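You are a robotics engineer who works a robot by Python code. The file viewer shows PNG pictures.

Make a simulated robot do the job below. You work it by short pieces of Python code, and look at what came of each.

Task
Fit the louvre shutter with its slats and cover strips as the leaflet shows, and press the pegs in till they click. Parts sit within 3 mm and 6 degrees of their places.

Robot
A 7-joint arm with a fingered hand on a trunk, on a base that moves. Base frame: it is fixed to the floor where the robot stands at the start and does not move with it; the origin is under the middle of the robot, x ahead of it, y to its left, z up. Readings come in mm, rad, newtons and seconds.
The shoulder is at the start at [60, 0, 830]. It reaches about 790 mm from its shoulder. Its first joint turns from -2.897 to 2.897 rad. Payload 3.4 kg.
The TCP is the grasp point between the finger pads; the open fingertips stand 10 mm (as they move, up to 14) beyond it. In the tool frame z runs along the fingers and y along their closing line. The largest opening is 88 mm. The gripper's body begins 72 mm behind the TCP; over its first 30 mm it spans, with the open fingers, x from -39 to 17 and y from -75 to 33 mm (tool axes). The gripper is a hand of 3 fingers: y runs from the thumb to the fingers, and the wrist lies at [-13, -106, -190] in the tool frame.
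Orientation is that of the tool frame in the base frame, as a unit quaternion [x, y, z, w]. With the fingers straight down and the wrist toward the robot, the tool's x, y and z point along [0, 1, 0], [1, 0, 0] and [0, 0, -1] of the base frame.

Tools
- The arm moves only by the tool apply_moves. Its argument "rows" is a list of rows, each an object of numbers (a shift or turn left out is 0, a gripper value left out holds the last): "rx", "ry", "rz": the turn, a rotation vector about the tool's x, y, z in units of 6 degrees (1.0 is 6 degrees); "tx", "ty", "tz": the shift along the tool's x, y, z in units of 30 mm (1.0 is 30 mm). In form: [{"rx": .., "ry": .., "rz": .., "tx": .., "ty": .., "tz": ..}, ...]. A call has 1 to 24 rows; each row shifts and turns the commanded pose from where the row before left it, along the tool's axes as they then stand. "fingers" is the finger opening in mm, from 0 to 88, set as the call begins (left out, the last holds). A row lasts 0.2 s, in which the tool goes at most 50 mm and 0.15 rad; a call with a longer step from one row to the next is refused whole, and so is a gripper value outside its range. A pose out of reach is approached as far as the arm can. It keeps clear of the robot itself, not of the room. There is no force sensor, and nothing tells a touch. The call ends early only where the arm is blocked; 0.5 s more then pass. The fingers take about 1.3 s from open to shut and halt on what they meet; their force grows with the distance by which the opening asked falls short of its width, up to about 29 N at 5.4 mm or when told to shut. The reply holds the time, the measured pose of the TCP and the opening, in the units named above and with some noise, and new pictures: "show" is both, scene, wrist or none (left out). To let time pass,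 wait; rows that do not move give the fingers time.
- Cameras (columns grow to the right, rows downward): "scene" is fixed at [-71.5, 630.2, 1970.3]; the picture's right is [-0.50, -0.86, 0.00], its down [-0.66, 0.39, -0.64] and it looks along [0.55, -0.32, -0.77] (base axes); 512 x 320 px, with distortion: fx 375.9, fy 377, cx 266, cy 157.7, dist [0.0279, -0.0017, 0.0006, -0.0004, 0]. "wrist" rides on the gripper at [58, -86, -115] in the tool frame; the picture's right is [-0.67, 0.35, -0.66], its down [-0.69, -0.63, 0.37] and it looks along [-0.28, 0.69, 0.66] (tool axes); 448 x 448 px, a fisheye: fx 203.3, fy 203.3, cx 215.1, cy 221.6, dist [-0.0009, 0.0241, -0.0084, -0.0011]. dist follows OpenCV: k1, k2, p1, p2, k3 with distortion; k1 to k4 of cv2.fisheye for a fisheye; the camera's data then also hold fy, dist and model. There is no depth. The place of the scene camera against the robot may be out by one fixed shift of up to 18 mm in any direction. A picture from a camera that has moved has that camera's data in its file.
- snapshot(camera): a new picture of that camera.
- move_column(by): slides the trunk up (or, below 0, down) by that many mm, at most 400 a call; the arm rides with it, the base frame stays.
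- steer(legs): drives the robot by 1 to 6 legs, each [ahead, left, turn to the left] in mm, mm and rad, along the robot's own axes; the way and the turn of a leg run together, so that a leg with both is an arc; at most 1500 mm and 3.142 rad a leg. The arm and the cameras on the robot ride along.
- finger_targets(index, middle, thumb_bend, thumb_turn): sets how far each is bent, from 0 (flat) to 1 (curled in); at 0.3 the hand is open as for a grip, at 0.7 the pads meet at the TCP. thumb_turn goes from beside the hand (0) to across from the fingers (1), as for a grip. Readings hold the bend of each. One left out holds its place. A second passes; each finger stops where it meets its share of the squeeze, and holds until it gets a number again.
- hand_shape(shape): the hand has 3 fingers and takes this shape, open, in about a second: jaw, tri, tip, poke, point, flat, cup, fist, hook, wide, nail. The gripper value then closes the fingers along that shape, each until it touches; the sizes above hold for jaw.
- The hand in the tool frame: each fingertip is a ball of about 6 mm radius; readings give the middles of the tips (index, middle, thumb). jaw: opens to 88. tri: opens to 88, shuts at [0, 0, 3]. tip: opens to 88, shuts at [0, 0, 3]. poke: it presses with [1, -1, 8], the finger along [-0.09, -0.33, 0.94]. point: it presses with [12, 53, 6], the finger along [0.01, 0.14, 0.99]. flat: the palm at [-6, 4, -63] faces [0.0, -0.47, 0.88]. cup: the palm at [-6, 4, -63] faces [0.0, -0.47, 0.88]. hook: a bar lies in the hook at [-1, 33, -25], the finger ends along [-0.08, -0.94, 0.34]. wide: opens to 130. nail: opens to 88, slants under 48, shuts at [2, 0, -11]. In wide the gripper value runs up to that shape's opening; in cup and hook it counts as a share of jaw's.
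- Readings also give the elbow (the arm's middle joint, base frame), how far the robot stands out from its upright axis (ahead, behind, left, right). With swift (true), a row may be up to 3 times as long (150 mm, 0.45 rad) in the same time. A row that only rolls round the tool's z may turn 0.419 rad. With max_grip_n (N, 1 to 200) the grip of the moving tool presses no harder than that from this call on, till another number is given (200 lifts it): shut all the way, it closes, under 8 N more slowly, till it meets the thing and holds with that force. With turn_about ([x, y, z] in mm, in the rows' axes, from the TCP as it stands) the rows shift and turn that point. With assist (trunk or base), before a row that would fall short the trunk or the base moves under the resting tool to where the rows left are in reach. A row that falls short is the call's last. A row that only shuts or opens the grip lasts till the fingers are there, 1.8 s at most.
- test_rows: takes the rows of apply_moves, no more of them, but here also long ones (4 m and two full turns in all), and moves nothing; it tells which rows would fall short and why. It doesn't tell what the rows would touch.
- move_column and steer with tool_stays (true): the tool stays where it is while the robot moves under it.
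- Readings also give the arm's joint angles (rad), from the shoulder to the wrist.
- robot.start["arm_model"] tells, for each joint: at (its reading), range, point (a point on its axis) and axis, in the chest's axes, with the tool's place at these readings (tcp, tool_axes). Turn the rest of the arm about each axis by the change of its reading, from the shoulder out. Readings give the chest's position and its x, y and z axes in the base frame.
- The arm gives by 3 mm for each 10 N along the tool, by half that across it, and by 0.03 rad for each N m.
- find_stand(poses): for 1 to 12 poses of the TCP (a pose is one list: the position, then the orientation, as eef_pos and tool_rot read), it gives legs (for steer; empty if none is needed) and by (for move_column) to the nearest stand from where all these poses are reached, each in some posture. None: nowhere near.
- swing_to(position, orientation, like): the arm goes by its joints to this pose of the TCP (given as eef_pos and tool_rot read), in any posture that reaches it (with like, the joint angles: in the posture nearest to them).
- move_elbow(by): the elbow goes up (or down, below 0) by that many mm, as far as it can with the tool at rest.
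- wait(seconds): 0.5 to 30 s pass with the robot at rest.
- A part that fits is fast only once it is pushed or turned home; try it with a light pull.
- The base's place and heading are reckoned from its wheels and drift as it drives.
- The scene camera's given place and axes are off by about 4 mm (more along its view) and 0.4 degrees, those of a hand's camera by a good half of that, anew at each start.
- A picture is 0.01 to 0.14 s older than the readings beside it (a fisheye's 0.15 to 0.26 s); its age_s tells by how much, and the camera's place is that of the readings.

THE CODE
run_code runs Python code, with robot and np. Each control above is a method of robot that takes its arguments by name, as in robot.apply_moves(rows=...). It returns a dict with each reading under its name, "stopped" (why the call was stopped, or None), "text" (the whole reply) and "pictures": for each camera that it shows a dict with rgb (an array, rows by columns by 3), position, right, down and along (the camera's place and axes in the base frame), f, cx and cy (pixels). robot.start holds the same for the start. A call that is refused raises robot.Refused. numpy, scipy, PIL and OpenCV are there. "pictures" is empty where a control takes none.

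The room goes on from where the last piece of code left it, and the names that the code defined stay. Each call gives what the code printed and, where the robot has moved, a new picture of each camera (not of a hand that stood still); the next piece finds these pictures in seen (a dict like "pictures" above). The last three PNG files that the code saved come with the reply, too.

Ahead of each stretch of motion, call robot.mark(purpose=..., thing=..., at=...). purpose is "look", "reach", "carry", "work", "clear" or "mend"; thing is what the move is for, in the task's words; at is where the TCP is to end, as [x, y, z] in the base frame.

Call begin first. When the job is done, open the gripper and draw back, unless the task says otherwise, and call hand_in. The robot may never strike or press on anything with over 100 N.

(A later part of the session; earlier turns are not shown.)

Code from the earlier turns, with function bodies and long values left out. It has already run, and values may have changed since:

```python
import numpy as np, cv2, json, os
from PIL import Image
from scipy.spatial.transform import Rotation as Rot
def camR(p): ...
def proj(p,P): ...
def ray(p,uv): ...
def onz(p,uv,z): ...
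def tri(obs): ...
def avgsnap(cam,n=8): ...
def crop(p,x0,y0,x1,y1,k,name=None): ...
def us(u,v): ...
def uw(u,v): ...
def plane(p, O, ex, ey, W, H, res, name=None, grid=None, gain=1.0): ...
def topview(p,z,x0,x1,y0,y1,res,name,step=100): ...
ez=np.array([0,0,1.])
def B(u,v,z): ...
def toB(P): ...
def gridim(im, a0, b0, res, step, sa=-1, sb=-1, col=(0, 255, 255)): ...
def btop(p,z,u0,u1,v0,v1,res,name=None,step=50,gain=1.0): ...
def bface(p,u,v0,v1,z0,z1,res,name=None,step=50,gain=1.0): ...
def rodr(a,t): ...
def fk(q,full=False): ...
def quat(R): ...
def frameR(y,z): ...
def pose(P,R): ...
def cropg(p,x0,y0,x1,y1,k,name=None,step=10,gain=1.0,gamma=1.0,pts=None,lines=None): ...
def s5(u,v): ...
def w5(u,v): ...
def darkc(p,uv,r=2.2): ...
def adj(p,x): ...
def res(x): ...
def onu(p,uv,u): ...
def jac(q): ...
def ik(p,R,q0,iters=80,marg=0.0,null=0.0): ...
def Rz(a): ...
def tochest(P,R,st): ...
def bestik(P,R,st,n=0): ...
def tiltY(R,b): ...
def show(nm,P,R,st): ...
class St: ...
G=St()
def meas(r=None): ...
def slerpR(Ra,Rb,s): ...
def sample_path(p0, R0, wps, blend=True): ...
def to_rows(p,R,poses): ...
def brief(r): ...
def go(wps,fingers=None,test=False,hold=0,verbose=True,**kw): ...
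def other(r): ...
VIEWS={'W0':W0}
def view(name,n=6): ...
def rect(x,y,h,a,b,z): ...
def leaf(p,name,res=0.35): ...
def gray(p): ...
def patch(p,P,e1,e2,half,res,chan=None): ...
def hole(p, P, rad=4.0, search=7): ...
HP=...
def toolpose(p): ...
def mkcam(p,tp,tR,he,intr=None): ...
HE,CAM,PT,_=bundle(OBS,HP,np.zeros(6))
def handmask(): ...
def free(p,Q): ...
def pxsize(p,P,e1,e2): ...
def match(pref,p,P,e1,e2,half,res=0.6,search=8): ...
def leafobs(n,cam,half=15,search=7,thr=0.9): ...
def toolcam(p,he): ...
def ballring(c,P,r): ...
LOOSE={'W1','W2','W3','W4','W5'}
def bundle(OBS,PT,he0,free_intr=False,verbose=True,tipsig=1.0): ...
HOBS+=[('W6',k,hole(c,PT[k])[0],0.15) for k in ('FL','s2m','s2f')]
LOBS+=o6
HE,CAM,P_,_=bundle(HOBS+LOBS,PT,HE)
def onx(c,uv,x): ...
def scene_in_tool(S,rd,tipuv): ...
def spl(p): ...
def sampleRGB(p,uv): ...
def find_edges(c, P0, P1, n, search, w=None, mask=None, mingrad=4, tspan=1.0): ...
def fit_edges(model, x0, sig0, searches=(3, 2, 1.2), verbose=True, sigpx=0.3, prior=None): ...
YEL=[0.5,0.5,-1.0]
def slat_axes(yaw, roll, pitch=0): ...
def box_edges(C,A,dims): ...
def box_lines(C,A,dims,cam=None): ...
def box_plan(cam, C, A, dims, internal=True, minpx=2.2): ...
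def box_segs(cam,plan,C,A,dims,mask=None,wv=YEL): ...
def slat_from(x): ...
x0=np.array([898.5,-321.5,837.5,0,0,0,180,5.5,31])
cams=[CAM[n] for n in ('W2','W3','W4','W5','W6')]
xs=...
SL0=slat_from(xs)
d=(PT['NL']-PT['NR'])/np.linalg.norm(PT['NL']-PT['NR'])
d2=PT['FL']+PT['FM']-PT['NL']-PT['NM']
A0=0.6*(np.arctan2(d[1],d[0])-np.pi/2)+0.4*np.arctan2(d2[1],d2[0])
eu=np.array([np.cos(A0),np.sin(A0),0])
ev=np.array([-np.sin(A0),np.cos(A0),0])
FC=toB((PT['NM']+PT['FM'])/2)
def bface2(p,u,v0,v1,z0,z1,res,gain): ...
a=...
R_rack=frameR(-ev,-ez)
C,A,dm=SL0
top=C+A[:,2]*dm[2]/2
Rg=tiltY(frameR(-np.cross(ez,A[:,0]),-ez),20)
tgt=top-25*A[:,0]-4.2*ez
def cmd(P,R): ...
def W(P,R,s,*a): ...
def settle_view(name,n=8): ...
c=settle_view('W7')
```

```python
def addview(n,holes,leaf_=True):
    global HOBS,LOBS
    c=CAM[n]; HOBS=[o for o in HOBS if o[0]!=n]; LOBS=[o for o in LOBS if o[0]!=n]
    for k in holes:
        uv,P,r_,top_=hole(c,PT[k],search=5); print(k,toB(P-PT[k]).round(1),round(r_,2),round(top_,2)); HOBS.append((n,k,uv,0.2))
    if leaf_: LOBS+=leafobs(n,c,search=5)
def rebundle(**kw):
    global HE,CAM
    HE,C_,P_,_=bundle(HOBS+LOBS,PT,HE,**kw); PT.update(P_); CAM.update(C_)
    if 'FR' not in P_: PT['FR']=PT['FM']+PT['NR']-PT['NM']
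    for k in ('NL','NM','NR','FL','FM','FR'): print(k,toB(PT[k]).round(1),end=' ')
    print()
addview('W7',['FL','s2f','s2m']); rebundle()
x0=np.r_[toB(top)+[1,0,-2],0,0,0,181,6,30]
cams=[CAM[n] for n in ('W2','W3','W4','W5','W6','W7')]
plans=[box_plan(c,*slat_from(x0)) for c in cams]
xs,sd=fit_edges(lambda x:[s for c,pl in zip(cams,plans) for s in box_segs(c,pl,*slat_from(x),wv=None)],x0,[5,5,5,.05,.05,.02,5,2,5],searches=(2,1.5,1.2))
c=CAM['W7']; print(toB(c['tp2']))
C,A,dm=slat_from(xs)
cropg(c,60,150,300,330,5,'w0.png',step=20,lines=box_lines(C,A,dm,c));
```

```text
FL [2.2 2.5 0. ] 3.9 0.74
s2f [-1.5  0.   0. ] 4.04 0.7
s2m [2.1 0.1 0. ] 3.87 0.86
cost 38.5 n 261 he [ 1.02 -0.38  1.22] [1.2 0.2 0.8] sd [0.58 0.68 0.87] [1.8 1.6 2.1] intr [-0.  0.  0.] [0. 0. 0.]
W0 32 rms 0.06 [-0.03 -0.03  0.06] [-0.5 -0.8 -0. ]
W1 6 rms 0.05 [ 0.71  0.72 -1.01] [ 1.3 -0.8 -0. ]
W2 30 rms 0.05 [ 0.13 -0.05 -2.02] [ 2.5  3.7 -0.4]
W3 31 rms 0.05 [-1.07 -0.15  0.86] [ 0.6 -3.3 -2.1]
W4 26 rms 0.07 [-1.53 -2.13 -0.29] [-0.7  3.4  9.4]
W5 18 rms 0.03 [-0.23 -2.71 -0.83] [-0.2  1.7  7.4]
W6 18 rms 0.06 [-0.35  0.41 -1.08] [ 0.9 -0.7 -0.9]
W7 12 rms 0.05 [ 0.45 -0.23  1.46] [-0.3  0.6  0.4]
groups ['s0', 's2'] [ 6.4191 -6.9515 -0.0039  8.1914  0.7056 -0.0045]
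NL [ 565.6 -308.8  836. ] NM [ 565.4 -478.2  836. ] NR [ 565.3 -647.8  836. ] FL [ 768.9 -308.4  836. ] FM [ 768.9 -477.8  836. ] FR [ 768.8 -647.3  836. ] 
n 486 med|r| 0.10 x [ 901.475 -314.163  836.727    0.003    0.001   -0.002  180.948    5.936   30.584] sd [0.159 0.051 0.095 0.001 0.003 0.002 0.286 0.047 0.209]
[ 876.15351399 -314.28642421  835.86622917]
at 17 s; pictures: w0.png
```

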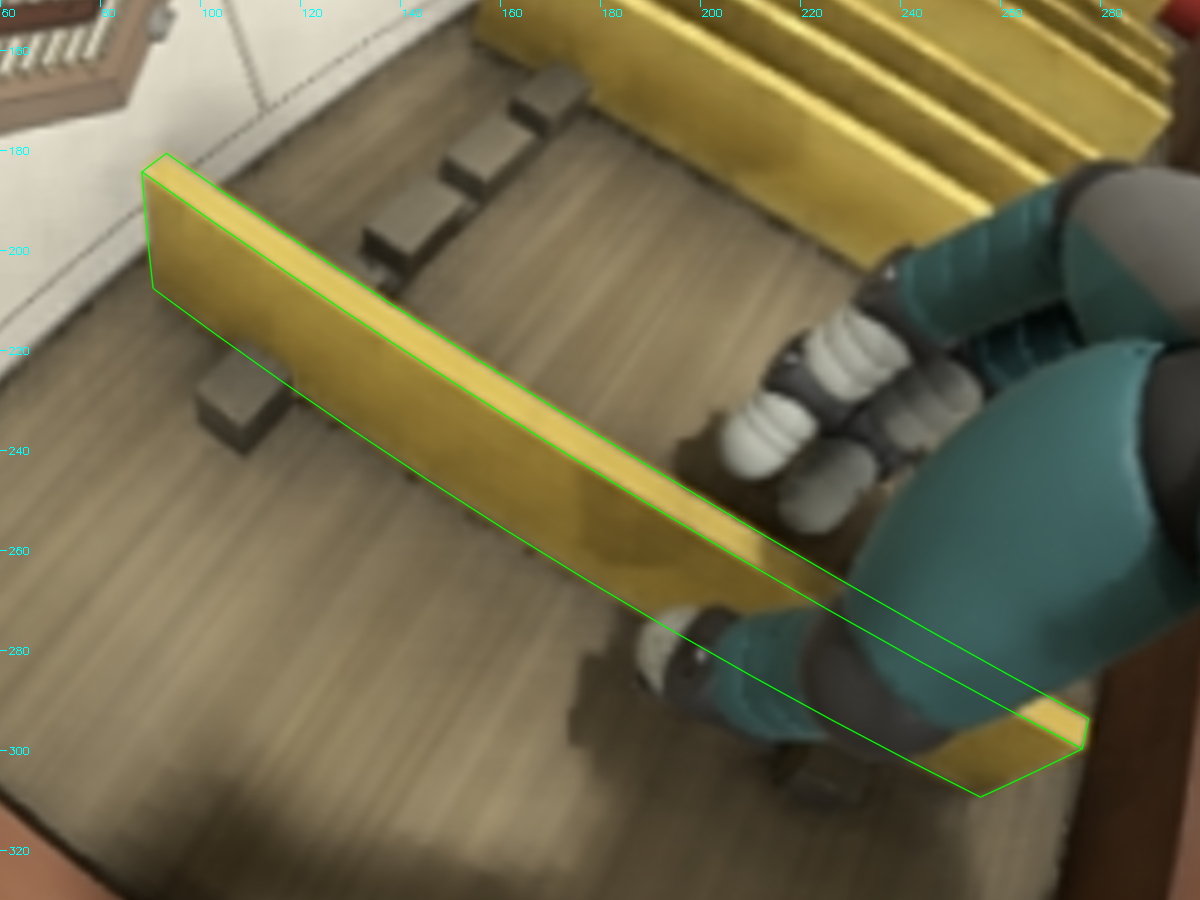

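```python
LOOSE.add('W7')
r=go([(G.cp-2.5*ez,G.cR,12)],hold=3)
c=settle_view('W8')
r=go([(G.cp,G.cR,12)],fingers=0,max_grip_n=20,hold=2)
print(r['text'])
c9=settle_view('W9')
addview('W8',['FL','s2f','s2m']); addview('W9',['FL','s2f','s2m']); rebundle()
cams=[CAM[n] for n in ('W2','W3','W4','W5','W6','W7','W8')]
plans=[box_plan(c,*slat_from(xs)) for c in cams]
xs,sd=fit_edges(lambda x:[s for c,pl in zip(cams,plans) for s in box_segs(c,pl,*slat_from(x),wv=None)],xs,[5,5,5,.05,.05,.02,5,2,5],searches=(2.5,1.5,1.2))
c=CAM['W9']; print(toB(c['tp2']))
C,A,dm=slat_from(xs)
cropg(c,60,150,300,330,5,'w0.png',step=20,lines=box_lines(C,A,dm,c));
```

```text
t=17.7 pos=[927.7  75.5 830.8] B=[ 876.3 -313.7  830.8] w=26.2 q=[1.864, -1.412, 1.873, 0.677, 0.522, 1.374, 1.984] elbow=[580.5, -70.2, 1013.4] stop=None err [0.7 0.1 1.6] [-0.003 -0.002 -0.002]
t=19.7 pos=[928.2  75.1 830.8] B=[ 876.6 -314.3  830.8] w=0.2 q=[1.864, -1.414, 1.871, 0.677, 0.52, 1.374, 1.983] elbow=[580.5, -70.2, 1013.4] stop=None err [ 0.9 -0.5  1.6] [-0.003 -0.002 -0.002]
t: 19.7
eef_pos: [928.2, 75.1, 830.8]
tool_rot: [0.962, 0.21, 0.171, -0.036]
width: 0.2
shape: jaw
bend: [0.7, 0.69, 0.7, 1.0]
fingertips: [[2.3, 5.5, 3.7], [-8.8, 7.2, 4.3], [-1.4, -6.4, 2.4]]
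joint angles: [1.864, -1.414, 1.871, 0.677, 0.52, 1.374, 1.983]
elbow: [580.5, -70.2, 1013.4]
joints allow a turn about the tool's z of: [0.0, -1.571]
trunk travel left (down, up): [-453.0, 137.0]
robot x, y, heading: [413.1, -306.5, -0.005]
stands out: [526.0, 254.0, 510.0, 268.0]
chest position: [413.5, -306.3, 981.7]
chest axes: [[1.0, -0.0063, 0.0001], [0.0063, 1.0, -0.0013], [-0.0001, 0.0013, 1.0]]
FL [0.4 0.5 0. ] 3.99 0.76
s2f [0.4 0.4 0. ] 4.12 0.72
s2m [0.3 1.2 0. ] 4.13 0.84
FL [ 0.5 -0.3  0. ] 4.02 0.75
s2f [1. 0. 0.] 4.14 0.73
s2m [-2.1  7.7  0. ] 5.51 0.98
cost 117.9 n 305 he [ 0.94 -0.1   1.32] [ 0.5 -0.   1.6] sd [0.57 0.66 0.87] [1.8 1.6 2.1] intr [-0.  0.  0.] [0. 0. 0.]
W0 32 rms 0.06 [-0.03 -0.01  0.11] [-0.9 -1.2  0.1]
W1 6 rms 0.05 [ 0.71  0.23 -0.79] [ 0.7 -1.4 -0.2]
W2 30 rms 0.05 [ 0.15 -0.03 -1.67] [ 2.1  3.2 -0.4]
W3 31 rms 0.05 [-0.45  0.56  1.22] [ 0.2 -3.9 -2. ]
W4 26 rms 0.08 [-0.94 -1.63  0.08] [-1.7  3.   9.3]
W5 18 rms 0.05 [ 0.36 -2.44 -0.36] [-1.3  2.   6.8]
W6 18 rms 0.07 [ 0.19  0.65 -0.64] [ 0.1 -0.8 -1.2]
W7 12 rms 0.06 [ 1.08 -0.02  2.08] [-1.7  1.5 -0.3]
W8 11 rms 0.09 [ 0.2  -0.41  0.37] [0.5 0.1 0.3]
W9 11 rms 1.69 [-0.35  0.01  0.04] [0.6 0.3 0.4]
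groups ['s0', 's2'] [ 7.3112 -5.5241 -0.0039  8.6716  1.7473 -0.0044]
NL [ 566.6 -308.3  836.5] NM [ 566.3 -477.6  836.5] NR [ 566.  -646.9  836.5] FL [ 769.7 -308.2  836.5] FM [ 769.5 -477.3  836.5] FR [ 769.3 -646.6  836.5] 
n 628 med|r| 0.10 x [ 901.893 -313.989  837.43     0.003   -0.002   -0.002  180.561    5.91    30.638] sd [0.121 0.05  0.082 0.001 0.003 0.001 0.199 0.039 0.183]
[ 876.65331848 -313.71196486  830.73115681]
at 20 s; pictures: scene, wrist, w0.png
```

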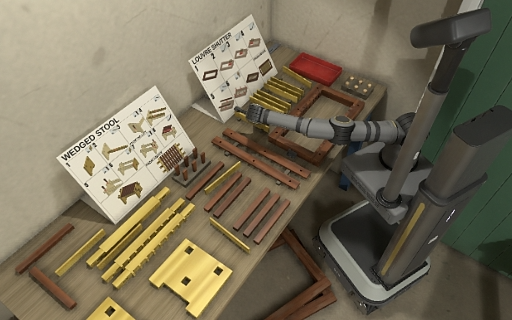

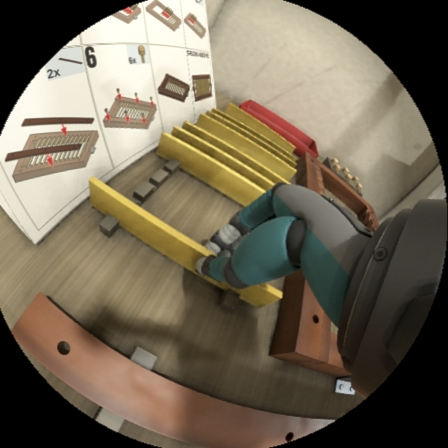

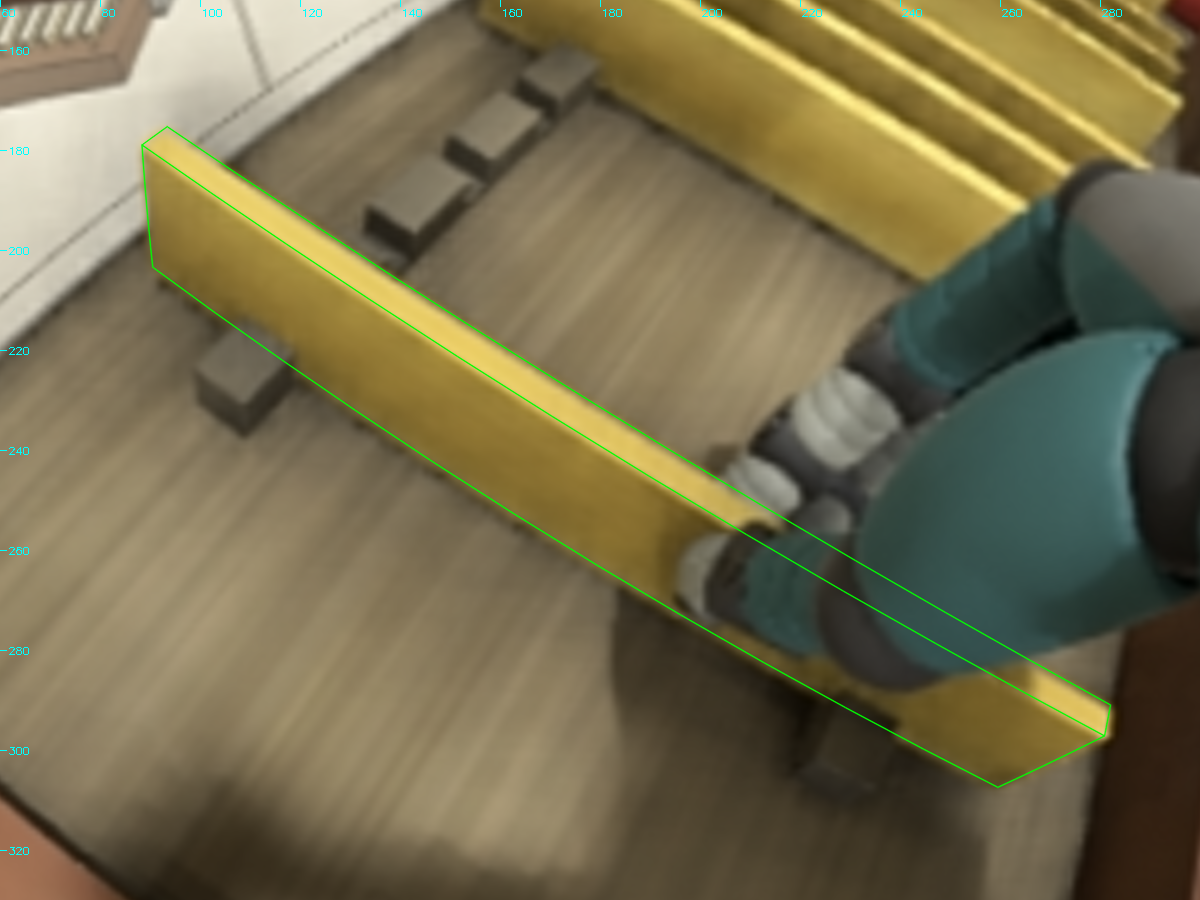

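```python
HOBS=[o for o in HOBS if not(o[0]=='W9' and o[1]=='s2m')]; rebundle(verbose=False)
FN=['uc','vc','zt','yaw','a_in','a_slot','a_out','b_in','b_out','pitch','voff','mw']
FX=np.array([668.0,-477.4,836.5,0,80.1,91.5,120.5,174.2,203.5,26.87,-10.4,10.5])
def fpt(x,a,b,z=0):
    c,s=np.cos(x[3]),np.sin(x[3]); return B(x[0]+c*a-s*b,x[1]+s*a+c*b,x[2]+z)
def slot_v(x,k): return x[10]+(k-6.5)*x[9]   # k=1 rightmost .. 12 leftmost; middle of the mouth
def frame_edges(x,skip=()):
    ai,as_,ao,bi,bo=x[4:9]; mw=x[11]; E=[]
    for s in(-1,1):
        E.append((fpt(x,s*ao,-bo+3),fpt(x,s*ao,bo-3),'out'))
        E.append((fpt(x,-ao+3,s*bo),fpt(x,ao-3,s*bo),'out'))
        E.append((fpt(x,-ai+4,s*bi),fpt(x,ai-4,s*bi),'rail'))
        for k in range(1,13):
            v=slot_v(x,k)
            if k not in skip:
                for t in(-1,1): E.append((fpt(x,s*(ai+2),v+t*mw/2),fpt(x,s*(as_-2),v+t*mw/2),'side'))
                E.append((fpt(x,s*as_,v-mw/2+2.5),fpt(x,s*as_,v+mw/2-2.5),'end'))
            v2=slot_v(x,k+1)-mw/2 if k<12 else bi
            E.append((fpt(x,s*ai,v+mw/2+3),fpt(x,s*ai,v2-3),'tooth'))
    return E
def frame_plan(c,x,skip=()):
    pl=[]
    for i,(a,b,k) in enumerate(frame_edges(x,skip)):
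        Q=np.linspace(a,b,8); L=np.linalg.norm(np.diff(proj(c,Q),axis=0),axis=1).sum()
        J=pxsize(c,(a+b)/2,eu,ev); sm=np.linalg.svd(J)[1][1]
        if k in('side','end','tooth') and sm<0.38: continue
        pl.append((i,max(1,int(L/(3 if L<40 else 6)))))
    return pl
def frame_segs(c,pl,x,skip=(),mask=None):
    E=frame_edges(x,skip); return [(c,E[i][0],E[i][1],n,None,mask) for i,n in pl]
cams=[CAM[n] for n in ('W2','W3','W4','W6','W8')]; pls=[frame_plan(c,FX) for c in cams]
FX,sd=fit_edges(lambda x:[s for c,pl in zip(cams,pls) for s in frame_segs(c,pl,x)],FX,[3,3,3,.02,3,3,3,3,3,1,3,2],searches=(1.6,1.2))
print(dict(zip(FN,FX.round(2))))
def flines(x): return [[a,b] for a,b,k in frame_edges(x)]
cropg(CAM['W3'],0,110,240,410,4,'t0.png',lines=flines(FX))
robot.mark(purpose='carry',thing='slat',at=fpt(FX,-25,slot_v(FX,4),-8).tolist())
r=go([(G.cp+16*ez,G.cR,8),(G.cp+58*ez,G.cR,22)],hold=3); print(r['fingertips'])
c=settle_view('W10')
cropg(c,60,150,300,330,5,'w0.png',step=20);
```

```text
NL [ 566.4 -308.5  836.5] NM [ 566.2 -477.8  836.5] NR [ 566.  -647.2  836.5] FL [ 769.6 -308.3  836.4] FM [ 769.5 -477.4  836.5] FR [ 769.3 -646.8  836.4] 
n 558 med|r| 0.17 x [ 667.867 -477.529  836.141    0.      79.833   91.738  119.745  174.263  203.932   26.806  -10.745   10.076] sd [0.04  0.075 0.059 0.    0.06  0.095 0.055 0.104 0.092 0.024 0.107 0.151]
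{'uc': np.float64(667.87), 'vc': np.float64(-477.53), 'zt': np.float64(836.14), 'yaw': np.float64(0.0), 'a_in': np.float64(79.83), 'a_slot': np.float64(91.74), 'a_out': np.float64(119.75), 'b_in': np.float64(174.26), 'b_out': np.float64(203.93), 'pitch': np.float64(26.81), 'voff': np.float64(-10.75), 'mw': np.float64(10.08)}
t=21.2 pos=[927.9  76.4 888.8] B=[ 876.9 -313.   888.8] w=0.7 q=[1.913, -1.335, 1.838, 0.574, 0.511, 1.491, 1.937] elbow=[591.9, -80.1, 1033.6] stop=None err [1.2 0.8 1.6] [-0.003  0.    -0.   ]
[[4.1, 6.2, 2.7], [-9.4, 7.5, 2.5], [0.3, -5.6, 2.0]]
at 21 s; pictures: scene, wrist, t0.png, w0.png
```

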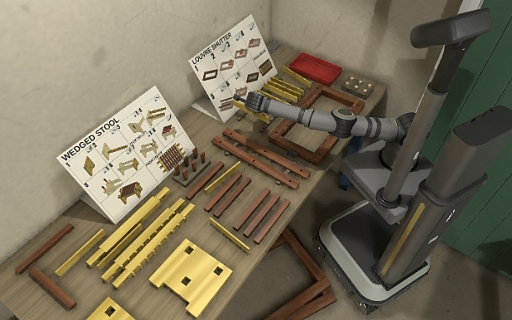

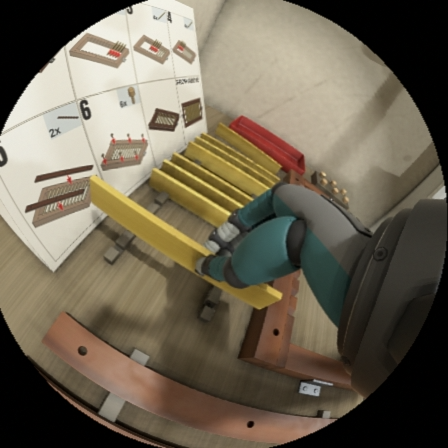

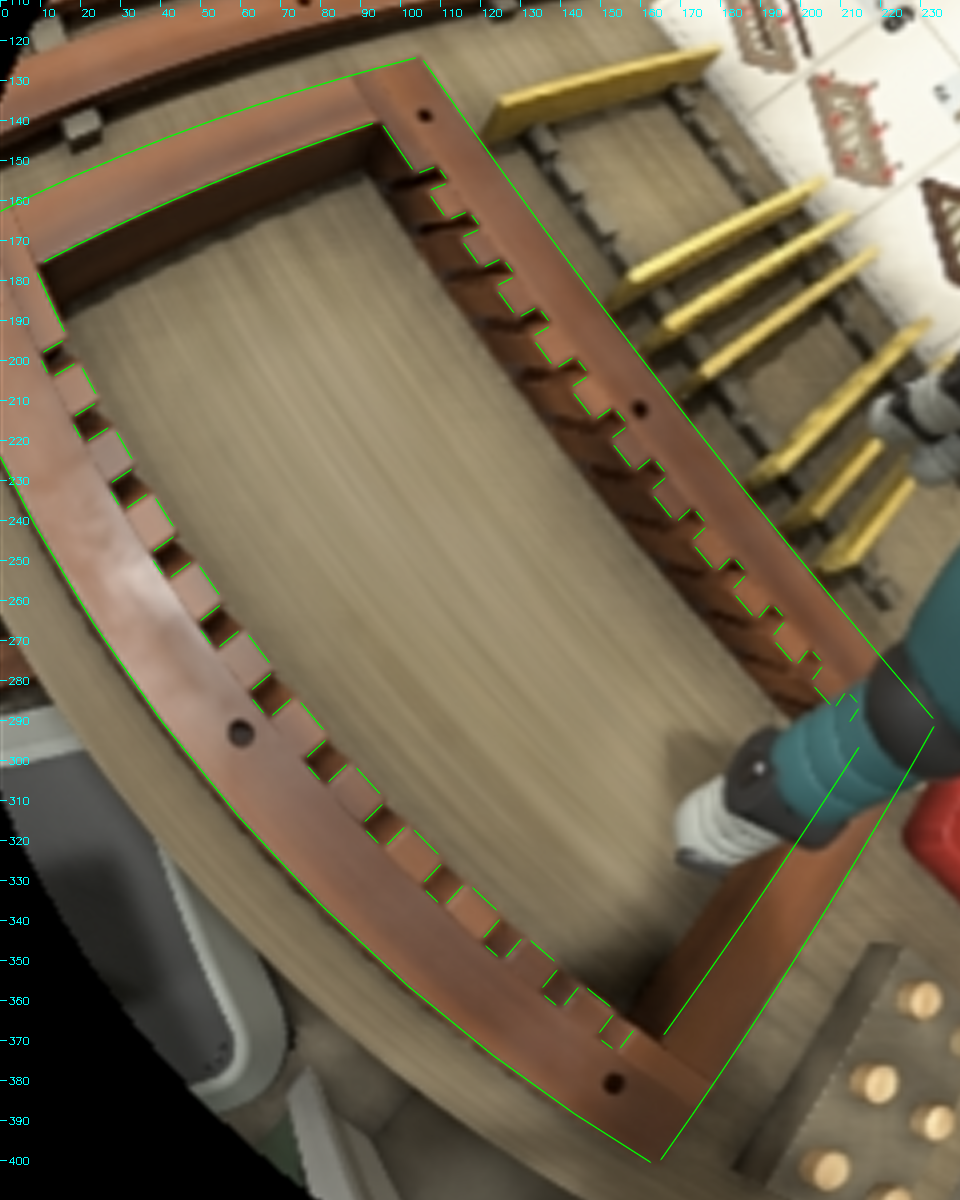

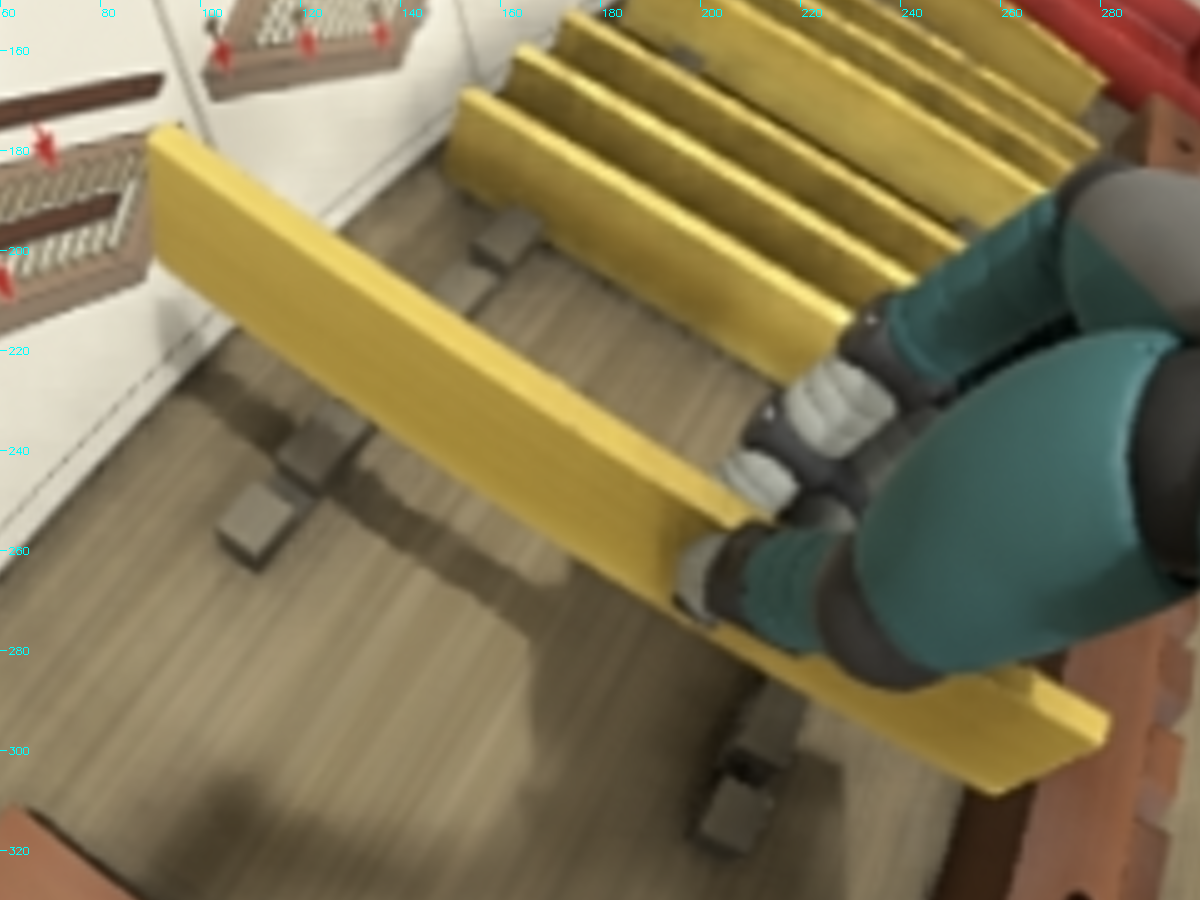

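```python
def closedmask():
    m=np.zeros((448,448),np.uint8)
    poly=np.array([[192,266],[195,256],[202,251],[200,243],[208,230],[216,220],[232,205],[268,184],[280,178],[300,180],[340,198],[372,222],[390,204],[448,192],[448,448],[350,410],[335,350],[333,330],[298,272],[270,284],[244,291],[228,290],[218,284],[200,279],[193,274]])
    cv2.fillPoly(m,[poly],1); Y,X=np.mgrid[:448,:448]; m[np.hypot(X-223.5,Y-223.5)>219]=1
    return m
HMC=closedmask()
DIM=xs[6:9].copy(); print(DIM)
def held_from(x,nom):
    A=Rot.from_rotvec(x[3:6]).as_matrix()@nom[1]; top=nom[0]+x[:3]; return top-A[:,2]*DIM[2]/2,A,DIM
def held_nom(beta,offs,depth):
    Rw=tiltY(R_rack,beta); A=Rw.T@np.stack([eu,ev,ez],1); return offs*A[:,0]+depth*A[:,2],A
def fit_held(p,nom,searches=(4,2.5,1.5,1.2),name=None,sig=(3,3,3,.08,.08,.08)):
    c=toolcam(p,HE); x=np.zeros(6)
    for ss in (searches[:2],searches[2:]):
        pl=box_plan(c,*held_from(x,nom))
        x,sd=fit_edges(lambda x:box_segs(c,pl,*held_from(x,nom),mask=HMC,wv=(YEL if ss[0]>3 else None)),x,sig,searches=ss,verbose=False,prior=np.zeros(6))
    C,A,_=held_from(x,nom); top=C+A[:,2]*DIM[2]/2
    print('held n',len(G.r),'med %.2f p90 %.2f'%(np.median(abs(G.r)),np.percentile(abs(G.r),90)),'tcp in slat',(A.T@-top).round(2),'dx',x[:3].round(2),'rot deg',np.degrees(x[3:]).round(2),'sd',sd[:3].round(2),np.degrees(sd[3:]).round(2))
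    if name: cropg(c,60,150,300,330,5,name,step=20,lines=box_lines(C,A,DIM,c))
    return top,A
NOM=held_nom(20,25,6.7)
H9=fit_held(VIEWS['W9'],NOM); H=fit_held(VIEWS['W10'],NOM,name='w0.png')
TH=np.radians(35)
def slot_pose(k,out,fx=None,dn=0,du=0):
    # pose of the slat's top-edge middle when its lower edge is `out` mm above the mouth's middle (negative: inside)
    fx=FX if fx is None else fx
    A=slat_axes(fx[3],TH); m=fpt(fx,0,slot_v(fx,k)); return m+A[:,2]*(out+DIM[2])+dn*A[:,1]+du*A[:,0],A
def tool_for(top,A,H):
    R=A@H[1].T; return top-R@H[0],R
Ph,Rh=tool_for(*slot_pose(4,14),H); Pi,Ri=tool_for(*slot_pose(4,-34),H)
print(toB(Ph),toB(Pi))
addview('W10',['FL','s2f','s2m'],False)
G.off=CAM['W10']['tp']-G.cp; G.offR=np.eye(3)
via=Ph+B(20,0,28)
go([W(via,Rh,45),W(Ph,Rh,20),W(Pi,Ri,20)],test=True);
```

```text
[180.5608378    5.91027034  30.63845346]
held n 168 med 0.10 p90 0.30 tcp in slat [-25.23  -0.41  -6.8 ] dx [ 0.25 -0.24  0.04] rot deg [-0.13 -0.1   0.36] sd [0.51 0.19 0.28] [0.16 0.38 0.24]
held n 177 med 0.10 p90 0.21 tcp in slat [-25.43  -0.7   -7.06] dx [ 0.54 -0.1  -0.2 ] rot deg [-0.11  0.01  1.31] sd [0.44 0.11 0.16] [0.13 0.33 0.2 ]
[ 642.48352881 -577.42630889  866.51725495] [ 642.47126511 -549.89464268  827.19795683]
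FL [0.4 0.2 0. ] 4.0 0.75
s2f [1.1 0.7 0. ] 4.19 0.62
s2m [0.3 0.6 0. ] 3.94 0.82
12 every row is in reach
fingertips at the last pose, as now bent (base frame): [[816.0, -239.0, 822.0], [804.0, -242.0, 817.0], [807.0, -231.0, 828.0]]
at 21 s; pictures: scene, wrist, w0.png
```

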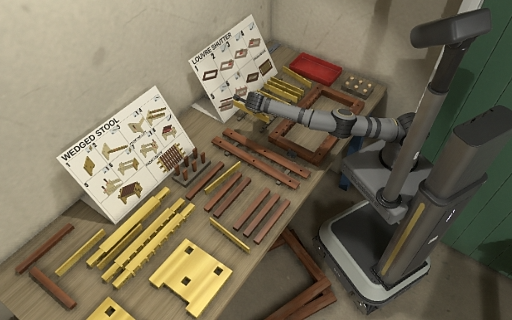

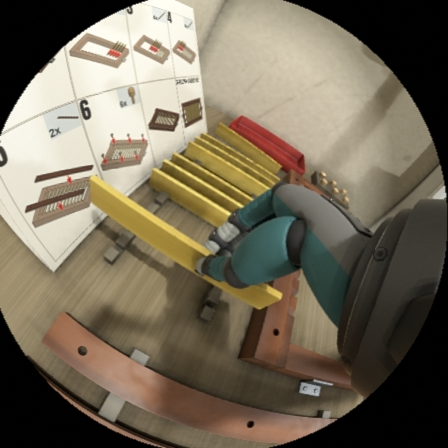

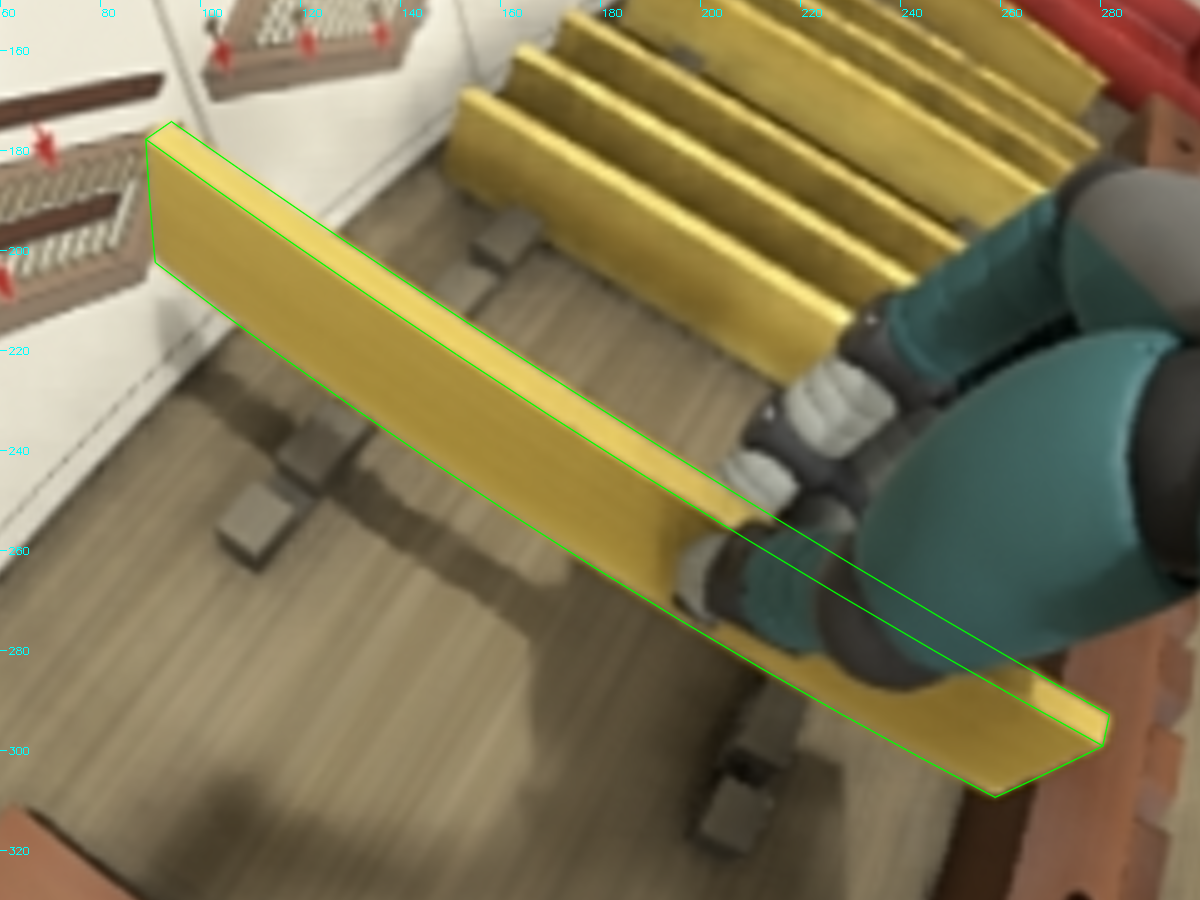

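```python
r=go([W(via,Rh,45),W(Ph,Rh,18)],hold=3); print(r['fingertips'])
c=settle_view('W11')
H=fit_held(VIEWS['W11'],NOM)
def held_world(c,H):
    A=c['tR2']@H[1]; top=c['tp2']+c['tR2']@H[0]; return top,A
def held_box(top,A): return top-A[:,2]*DIM[2]/2,A,DIM
cropg(c,0,60,380,448,3,'w0.png',step=20,lines=flines(FX)+[(l,(0,0,255)) for l in box_lines(*held_box(*held_world(c,H)),c)],pts=[PT[k] for k in PT]);
cropg(c,0,60,380,448,3,'w1.png',step=20);
```

```text
t=24.0 pos=[ 819.7 -262.8  865.7] B=[ 638.4 -577.4  865.7] w=0.6 q=[1.377, -0.234, 1.316, 2.321, 0.515, 0.649, 0.918] elbow=[498.0, -248.9, 1234.7] stop=None err [-1.8  0.7  0.9] [ 0.005  0.002 -0.003]
[[5.1, 7.1, 2.7], [-9.3, 5.8, 3.0], [0.3, -5.6, 2.0]]
held n 177 med 0.20 p90 0.69 tcp in slat [-26.95  -0.89  -8.7 ] dx [ 2.52 -0.2  -0.89] rot deg [ 1.82 -0.69  1.48] sd [0.56 0.13 0.19] [0.17 0.44 0.25]
at 24 s; pictures: scene, wrist, w0.png, w1.png
```

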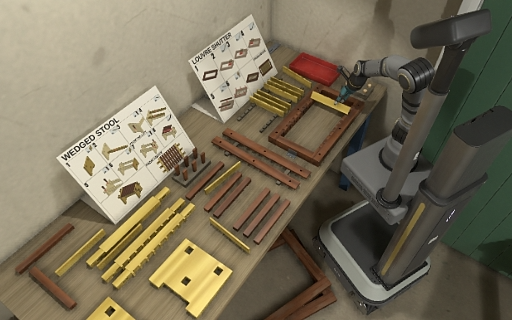

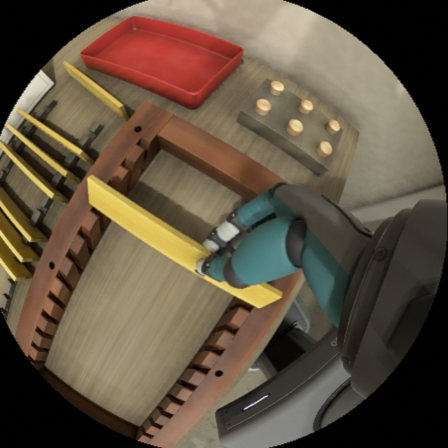

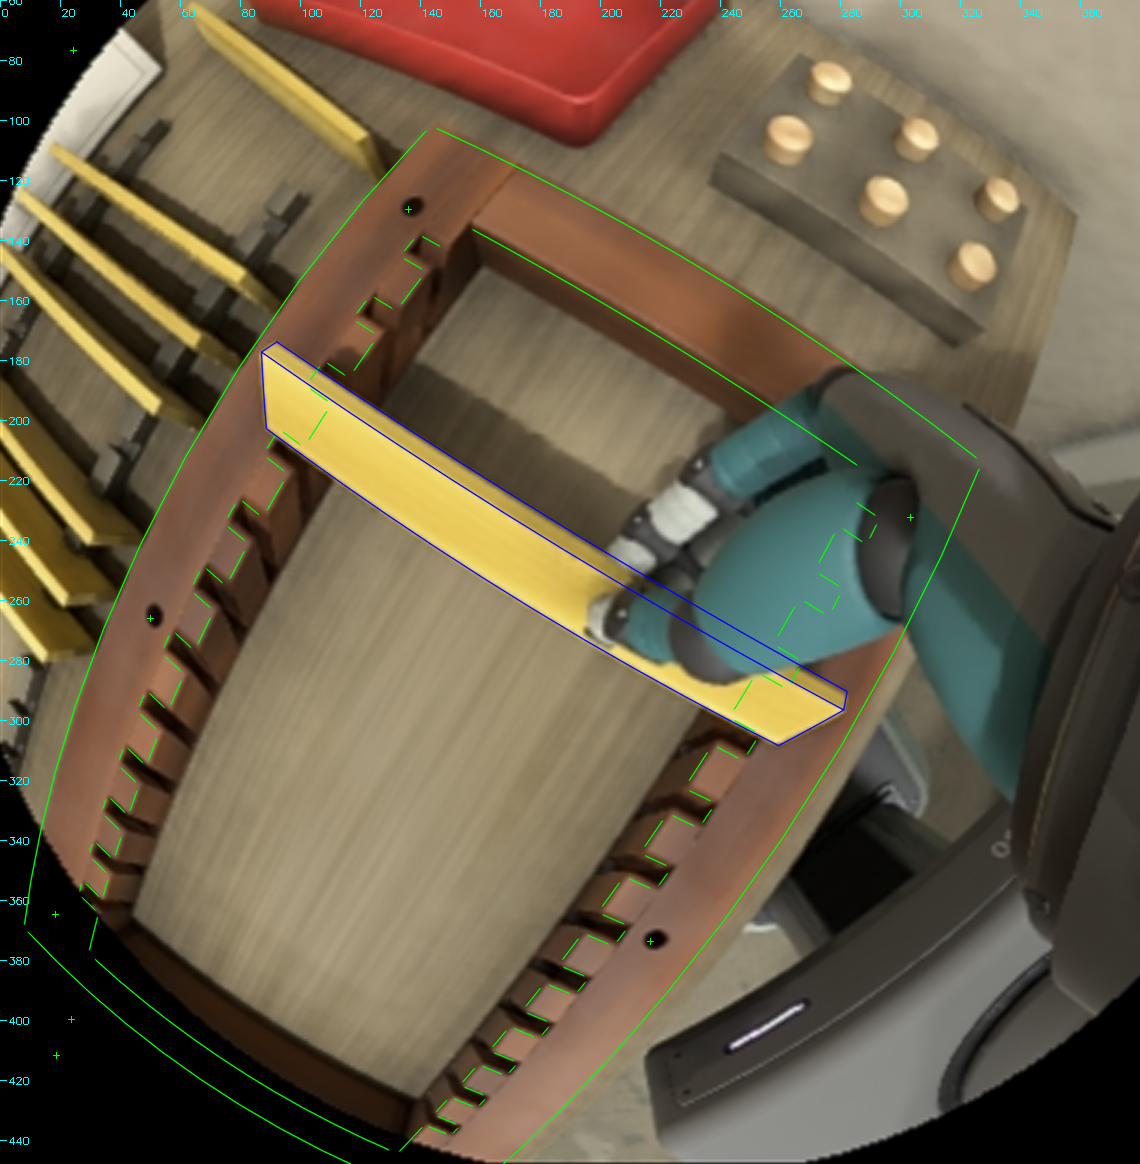

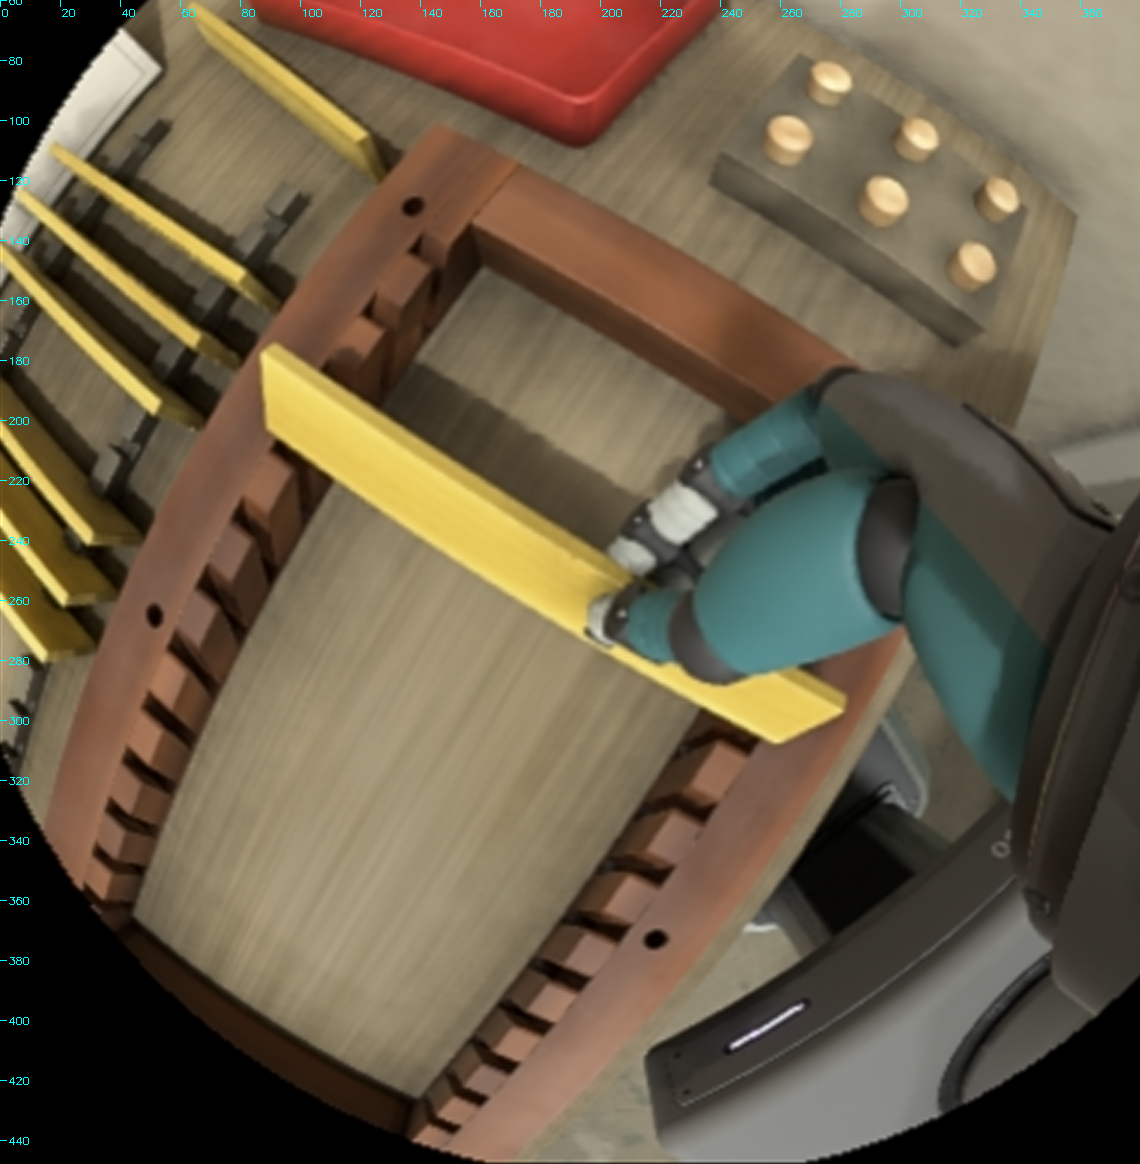

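```python
H10=fit_held(VIEWS['W10'],NOM)
def rep(p,Hh):
    c=toolcam(p,HE); bx=held_box(*Hh); pl=box_plan(c,*bx); E=box_edges(*bx)
    for (i,n,g),s in zip(pl,box_segs(c,pl,*bx,mask=HMC,wv=None)):
        F=find_edges(*s[:4],1.5,None,HMC)
        r=[((f[1]-proj(c,s[1]+f[0]*(s[2]-s[1]))[0])@f[2]) for f in F]
        print(E[i][2:],'sil' if g else 'int',len(r),np.round(r[::max(1,len(r)//14)],2))
rep(VIEWS['W10'],H10); print(); rep(VIEWS['W11'],H10)
a=[]
for n in ('W10','W11'):
    c=toolcam(VIEWS[n],HE)
    a.append(np.hstack([cropg(c,78,165,128,215,10,lines=box_lines(*held_box(*H10),c)),cropg(c,180,235,230,285,10,lines=box_lines(*held_box(*H10),c)),cropg(c,240,270,290,320,10,lines=box_lines(*held_box(*H10),c))]))
Image.fromarray(np.vstack(a)).save('d.png')
```

```text
held n 177 med 0.10 p90 0.21 tcp in slat [-25.43  -0.7   -7.06] dx [ 0.54 -0.1  -0.2 ] rot deg [-0.11  0.01  1.31] sd [0.44 0.11 0.16] [0.13 0.33 0.2 ]
(0, (1, -1), (2, 1)) sil 47 [-0.1 -0.1 -0.1  0.   0.1  0.2  0.1  0.2  0.1  0.   0.   0.1  0.1  0.1  0.3  0. ]
(0, (1, 1), (2, -1)) sil 59 [ 0.   0.   0.1 -0.1 -0.1 -0.1 -0.1 -0.1  0.   0.   0.   0.   0.1  0.1  0.1]
(0, (1, 1), (2, 1)) int 53 [ 0.1 -0.1 -0.6  0.1  0.   0.   0.   0.  -0.1 -0.1  0.   0.1 -0.2  0.  -0.2  0.   0.  -0.1]
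(1, (0, -1), (2, 1)) sil 2 [-0.2 -0.1]
(1, (0, 1), (2, 1)) sil 2 [1.4 0.1]
(2, (0, -1), (1, 1)) sil 7 [-0.1 -0.1 -0.1 -0.1 -0.2  0.   0.2]
(2, (0, 1), (1, 1)) sil 8 [-0.4 -0.1  0.2  0.1  0.   0.   0.2  0.2]

(0, (1, -1), (2, 1)) sil 47 [ 1.1  1.   0.1  0.1  0.  -0.1 -0.2 -0.2 -0.4 -0.6 -0.6 -0.6 -0.8 -0.9 -1.2 -1.2]
(0, (1, 1), (2, -1)) sil 59 [ 1.1  0.9  0.6  0.4  0.4 -0.1 -0.2 -0.4 -0.5 -0.6 -0.9 -1.1 -1.1 -1.5  0.5]
(0, (1, 1), (2, 1)) int 51 [-1.   0.2 -0.2  0.8  1.3  1.1  1.   1.   0.7  0.7  0.6  0.2  0.3  0.   0.   0.  -0.2]
(1, (0, -1), (2, 1)) sil 2 [-0.1  0.3]
(1, (0, 1), (2, 1)) sil 0 []
(2, (0, -1), (1, 1)) sil 7 [-1.3 -1.2 -1.3 -1.4 -1.3 -1.2 -1.3]
(2, (0, 1), (1, 1)) sil 2 [-0.4 -0.4]
at 24 s; pictures: d.png
```

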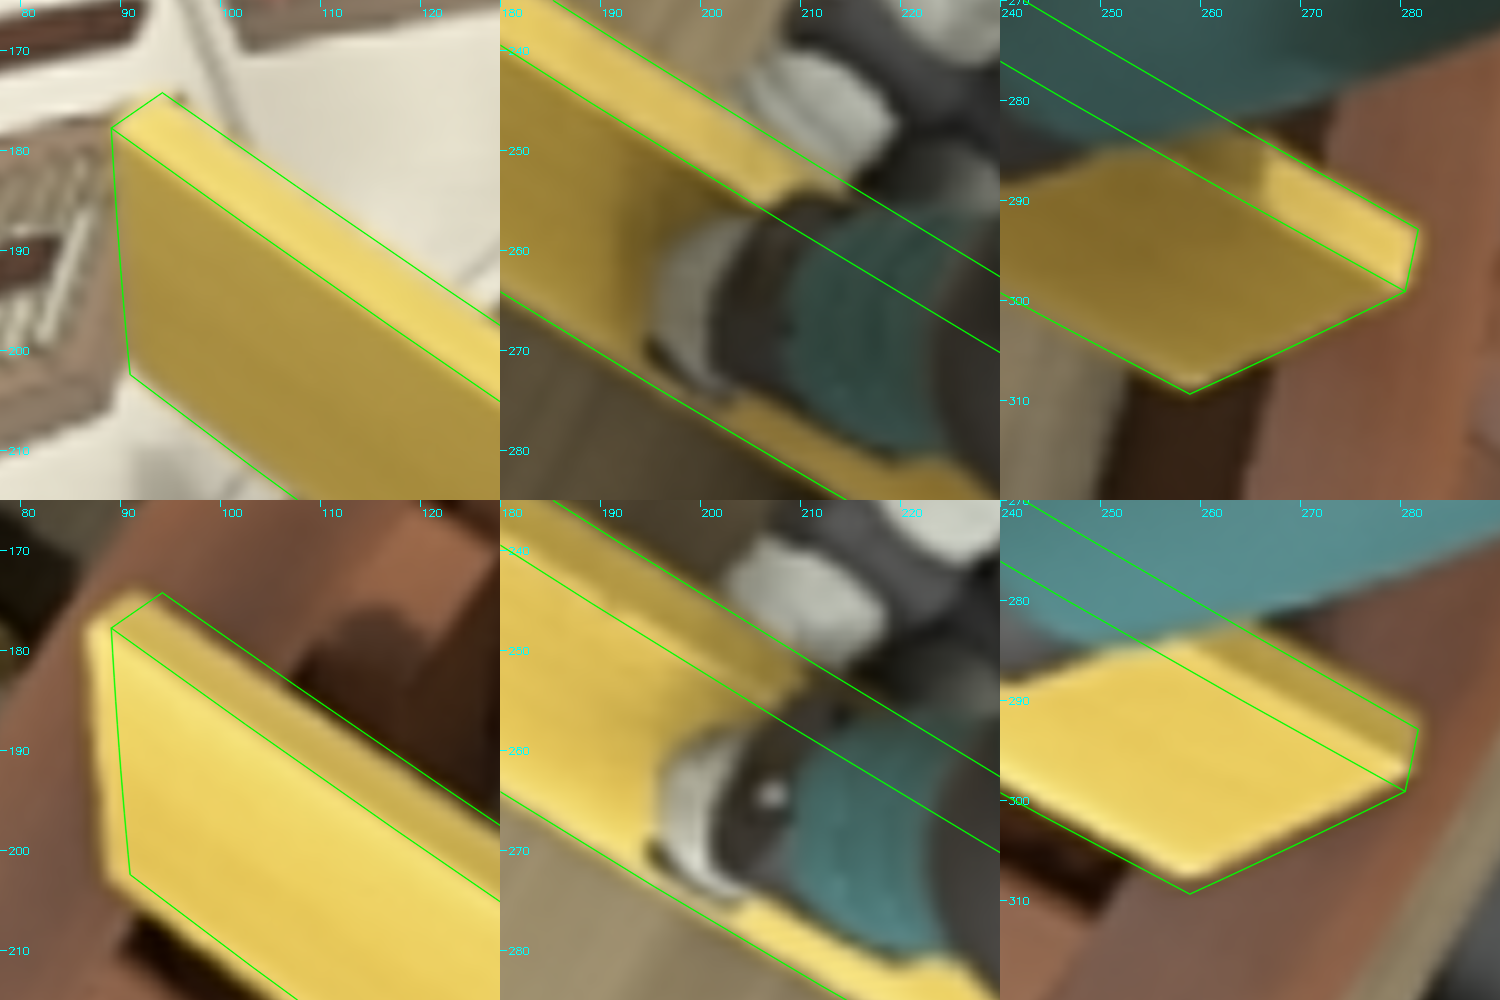

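```python
def fit_held(p,nom,searches=(4,2.5,1.5,1.2),name=None,sig=(3,3,3,.08,.08,.08),x0=None):
    c=toolcam(p,HE); x=np.zeros(6)
    for ss in (searches[:2],searches[2:]):
        pl=box_plan(c,*held_from(x,nom),internal=False)
        x,sd=fit_edges(lambda x:box_segs(c,pl,*held_from(x,nom),mask=HMC,wv=(YEL if ss[0]>3 else None)),x,sig,searches=ss,verbose=False,prior=np.zeros(6))
    C,A,_=held_from(x,nom); top=C+A[:,2]*DIM[2]/2
    An=nom[1]; rr=np.degrees(An.T@x[3:])
    print('held n',len(G.r),'med %.2f p90 %.2f'%(np.median(abs(G.r)),np.percentile(abs(G.r),90)),'tcp in slat',(A.T@-top).round(2),'roll,pitch,yaw',rr.round(2),'sd',sd[:3].round(2),np.degrees(sd[3:]).round(2))
    if name: cropg(c,60,150,300,330,5,name,step=20,lines=box_lines(C,A,DIM,c))
    return top,A
cams=[CAM[n] for n in ('W2','W3','W4','W5','W6','W7','W8')]
plans=[box_plan(c,*slat_from(xs),internal=False) for c in cams]
xs,sd=fit_edges(lambda x:[s for c,pl in zip(cams,plans) for s in box_segs(c,pl,*slat_from(x),wv=None)],xs,[5,5,5,.05,.05,.02,5,2,5],searches=(1.5,1.2))
for n in ('W9','W10','W11'): fit_held(VIEWS[n],NOM)
r=robot.wait(seconds=0.5); G.last=r; G.log.append(r); print(r['fingertips'],r['eef_pos'])
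c=settle_view('W12'); H=fit_held(VIEWS['W12'],NOM,name='w0.png')
```

```text
n 463 med|r| 0.10 x [ 901.958 -314.009  837.795    0.003    0.001   -0.003  180.667    5.477   31.299] sd [0.13  0.052 0.118 0.001 0.003 0.002 0.188 0.099 0.228]
held n 115 med 0.10 p90 0.31 tcp in slat [-25.07  -0.28  -6.55] roll,pitch,yaw [ 0.04 -0.14 -0.28] sd [0.53 0.23 0.37] [0.19 0.39 0.25]
held n 125 med 0.10 p90 0.20 tcp in slat [-25.23  -0.6   -6.92] roll,pitch,yaw [ 0.45 -0.22 -1.18] sd [0.44 0.11 0.16] [0.15 0.34 0.21]
held n 126 med 0.10 p90 0.20 tcp in slat [-25.58  -0.73  -7.55] roll,pitch,yaw [ 0.72 -0.66 -0.02] sd [0.45 0.12 0.17] [0.15 0.34 0.21]
[[5.1, 7.1, 2.7], [-9.3, 5.8, 3.0], [0.3, -5.6, 2.0]] [819.8, -262.7, 865.8]
held n 126 med 0.10 p90 0.20 tcp in slat [-25.48  -0.69  -7.47] roll,pitch,yaw [ 0.69 -0.76  0.11] sd [0.45 0.12 0.18] [0.15 0.34 0.21]
at 25 s; pictures: scene, wrist, w0.png
```

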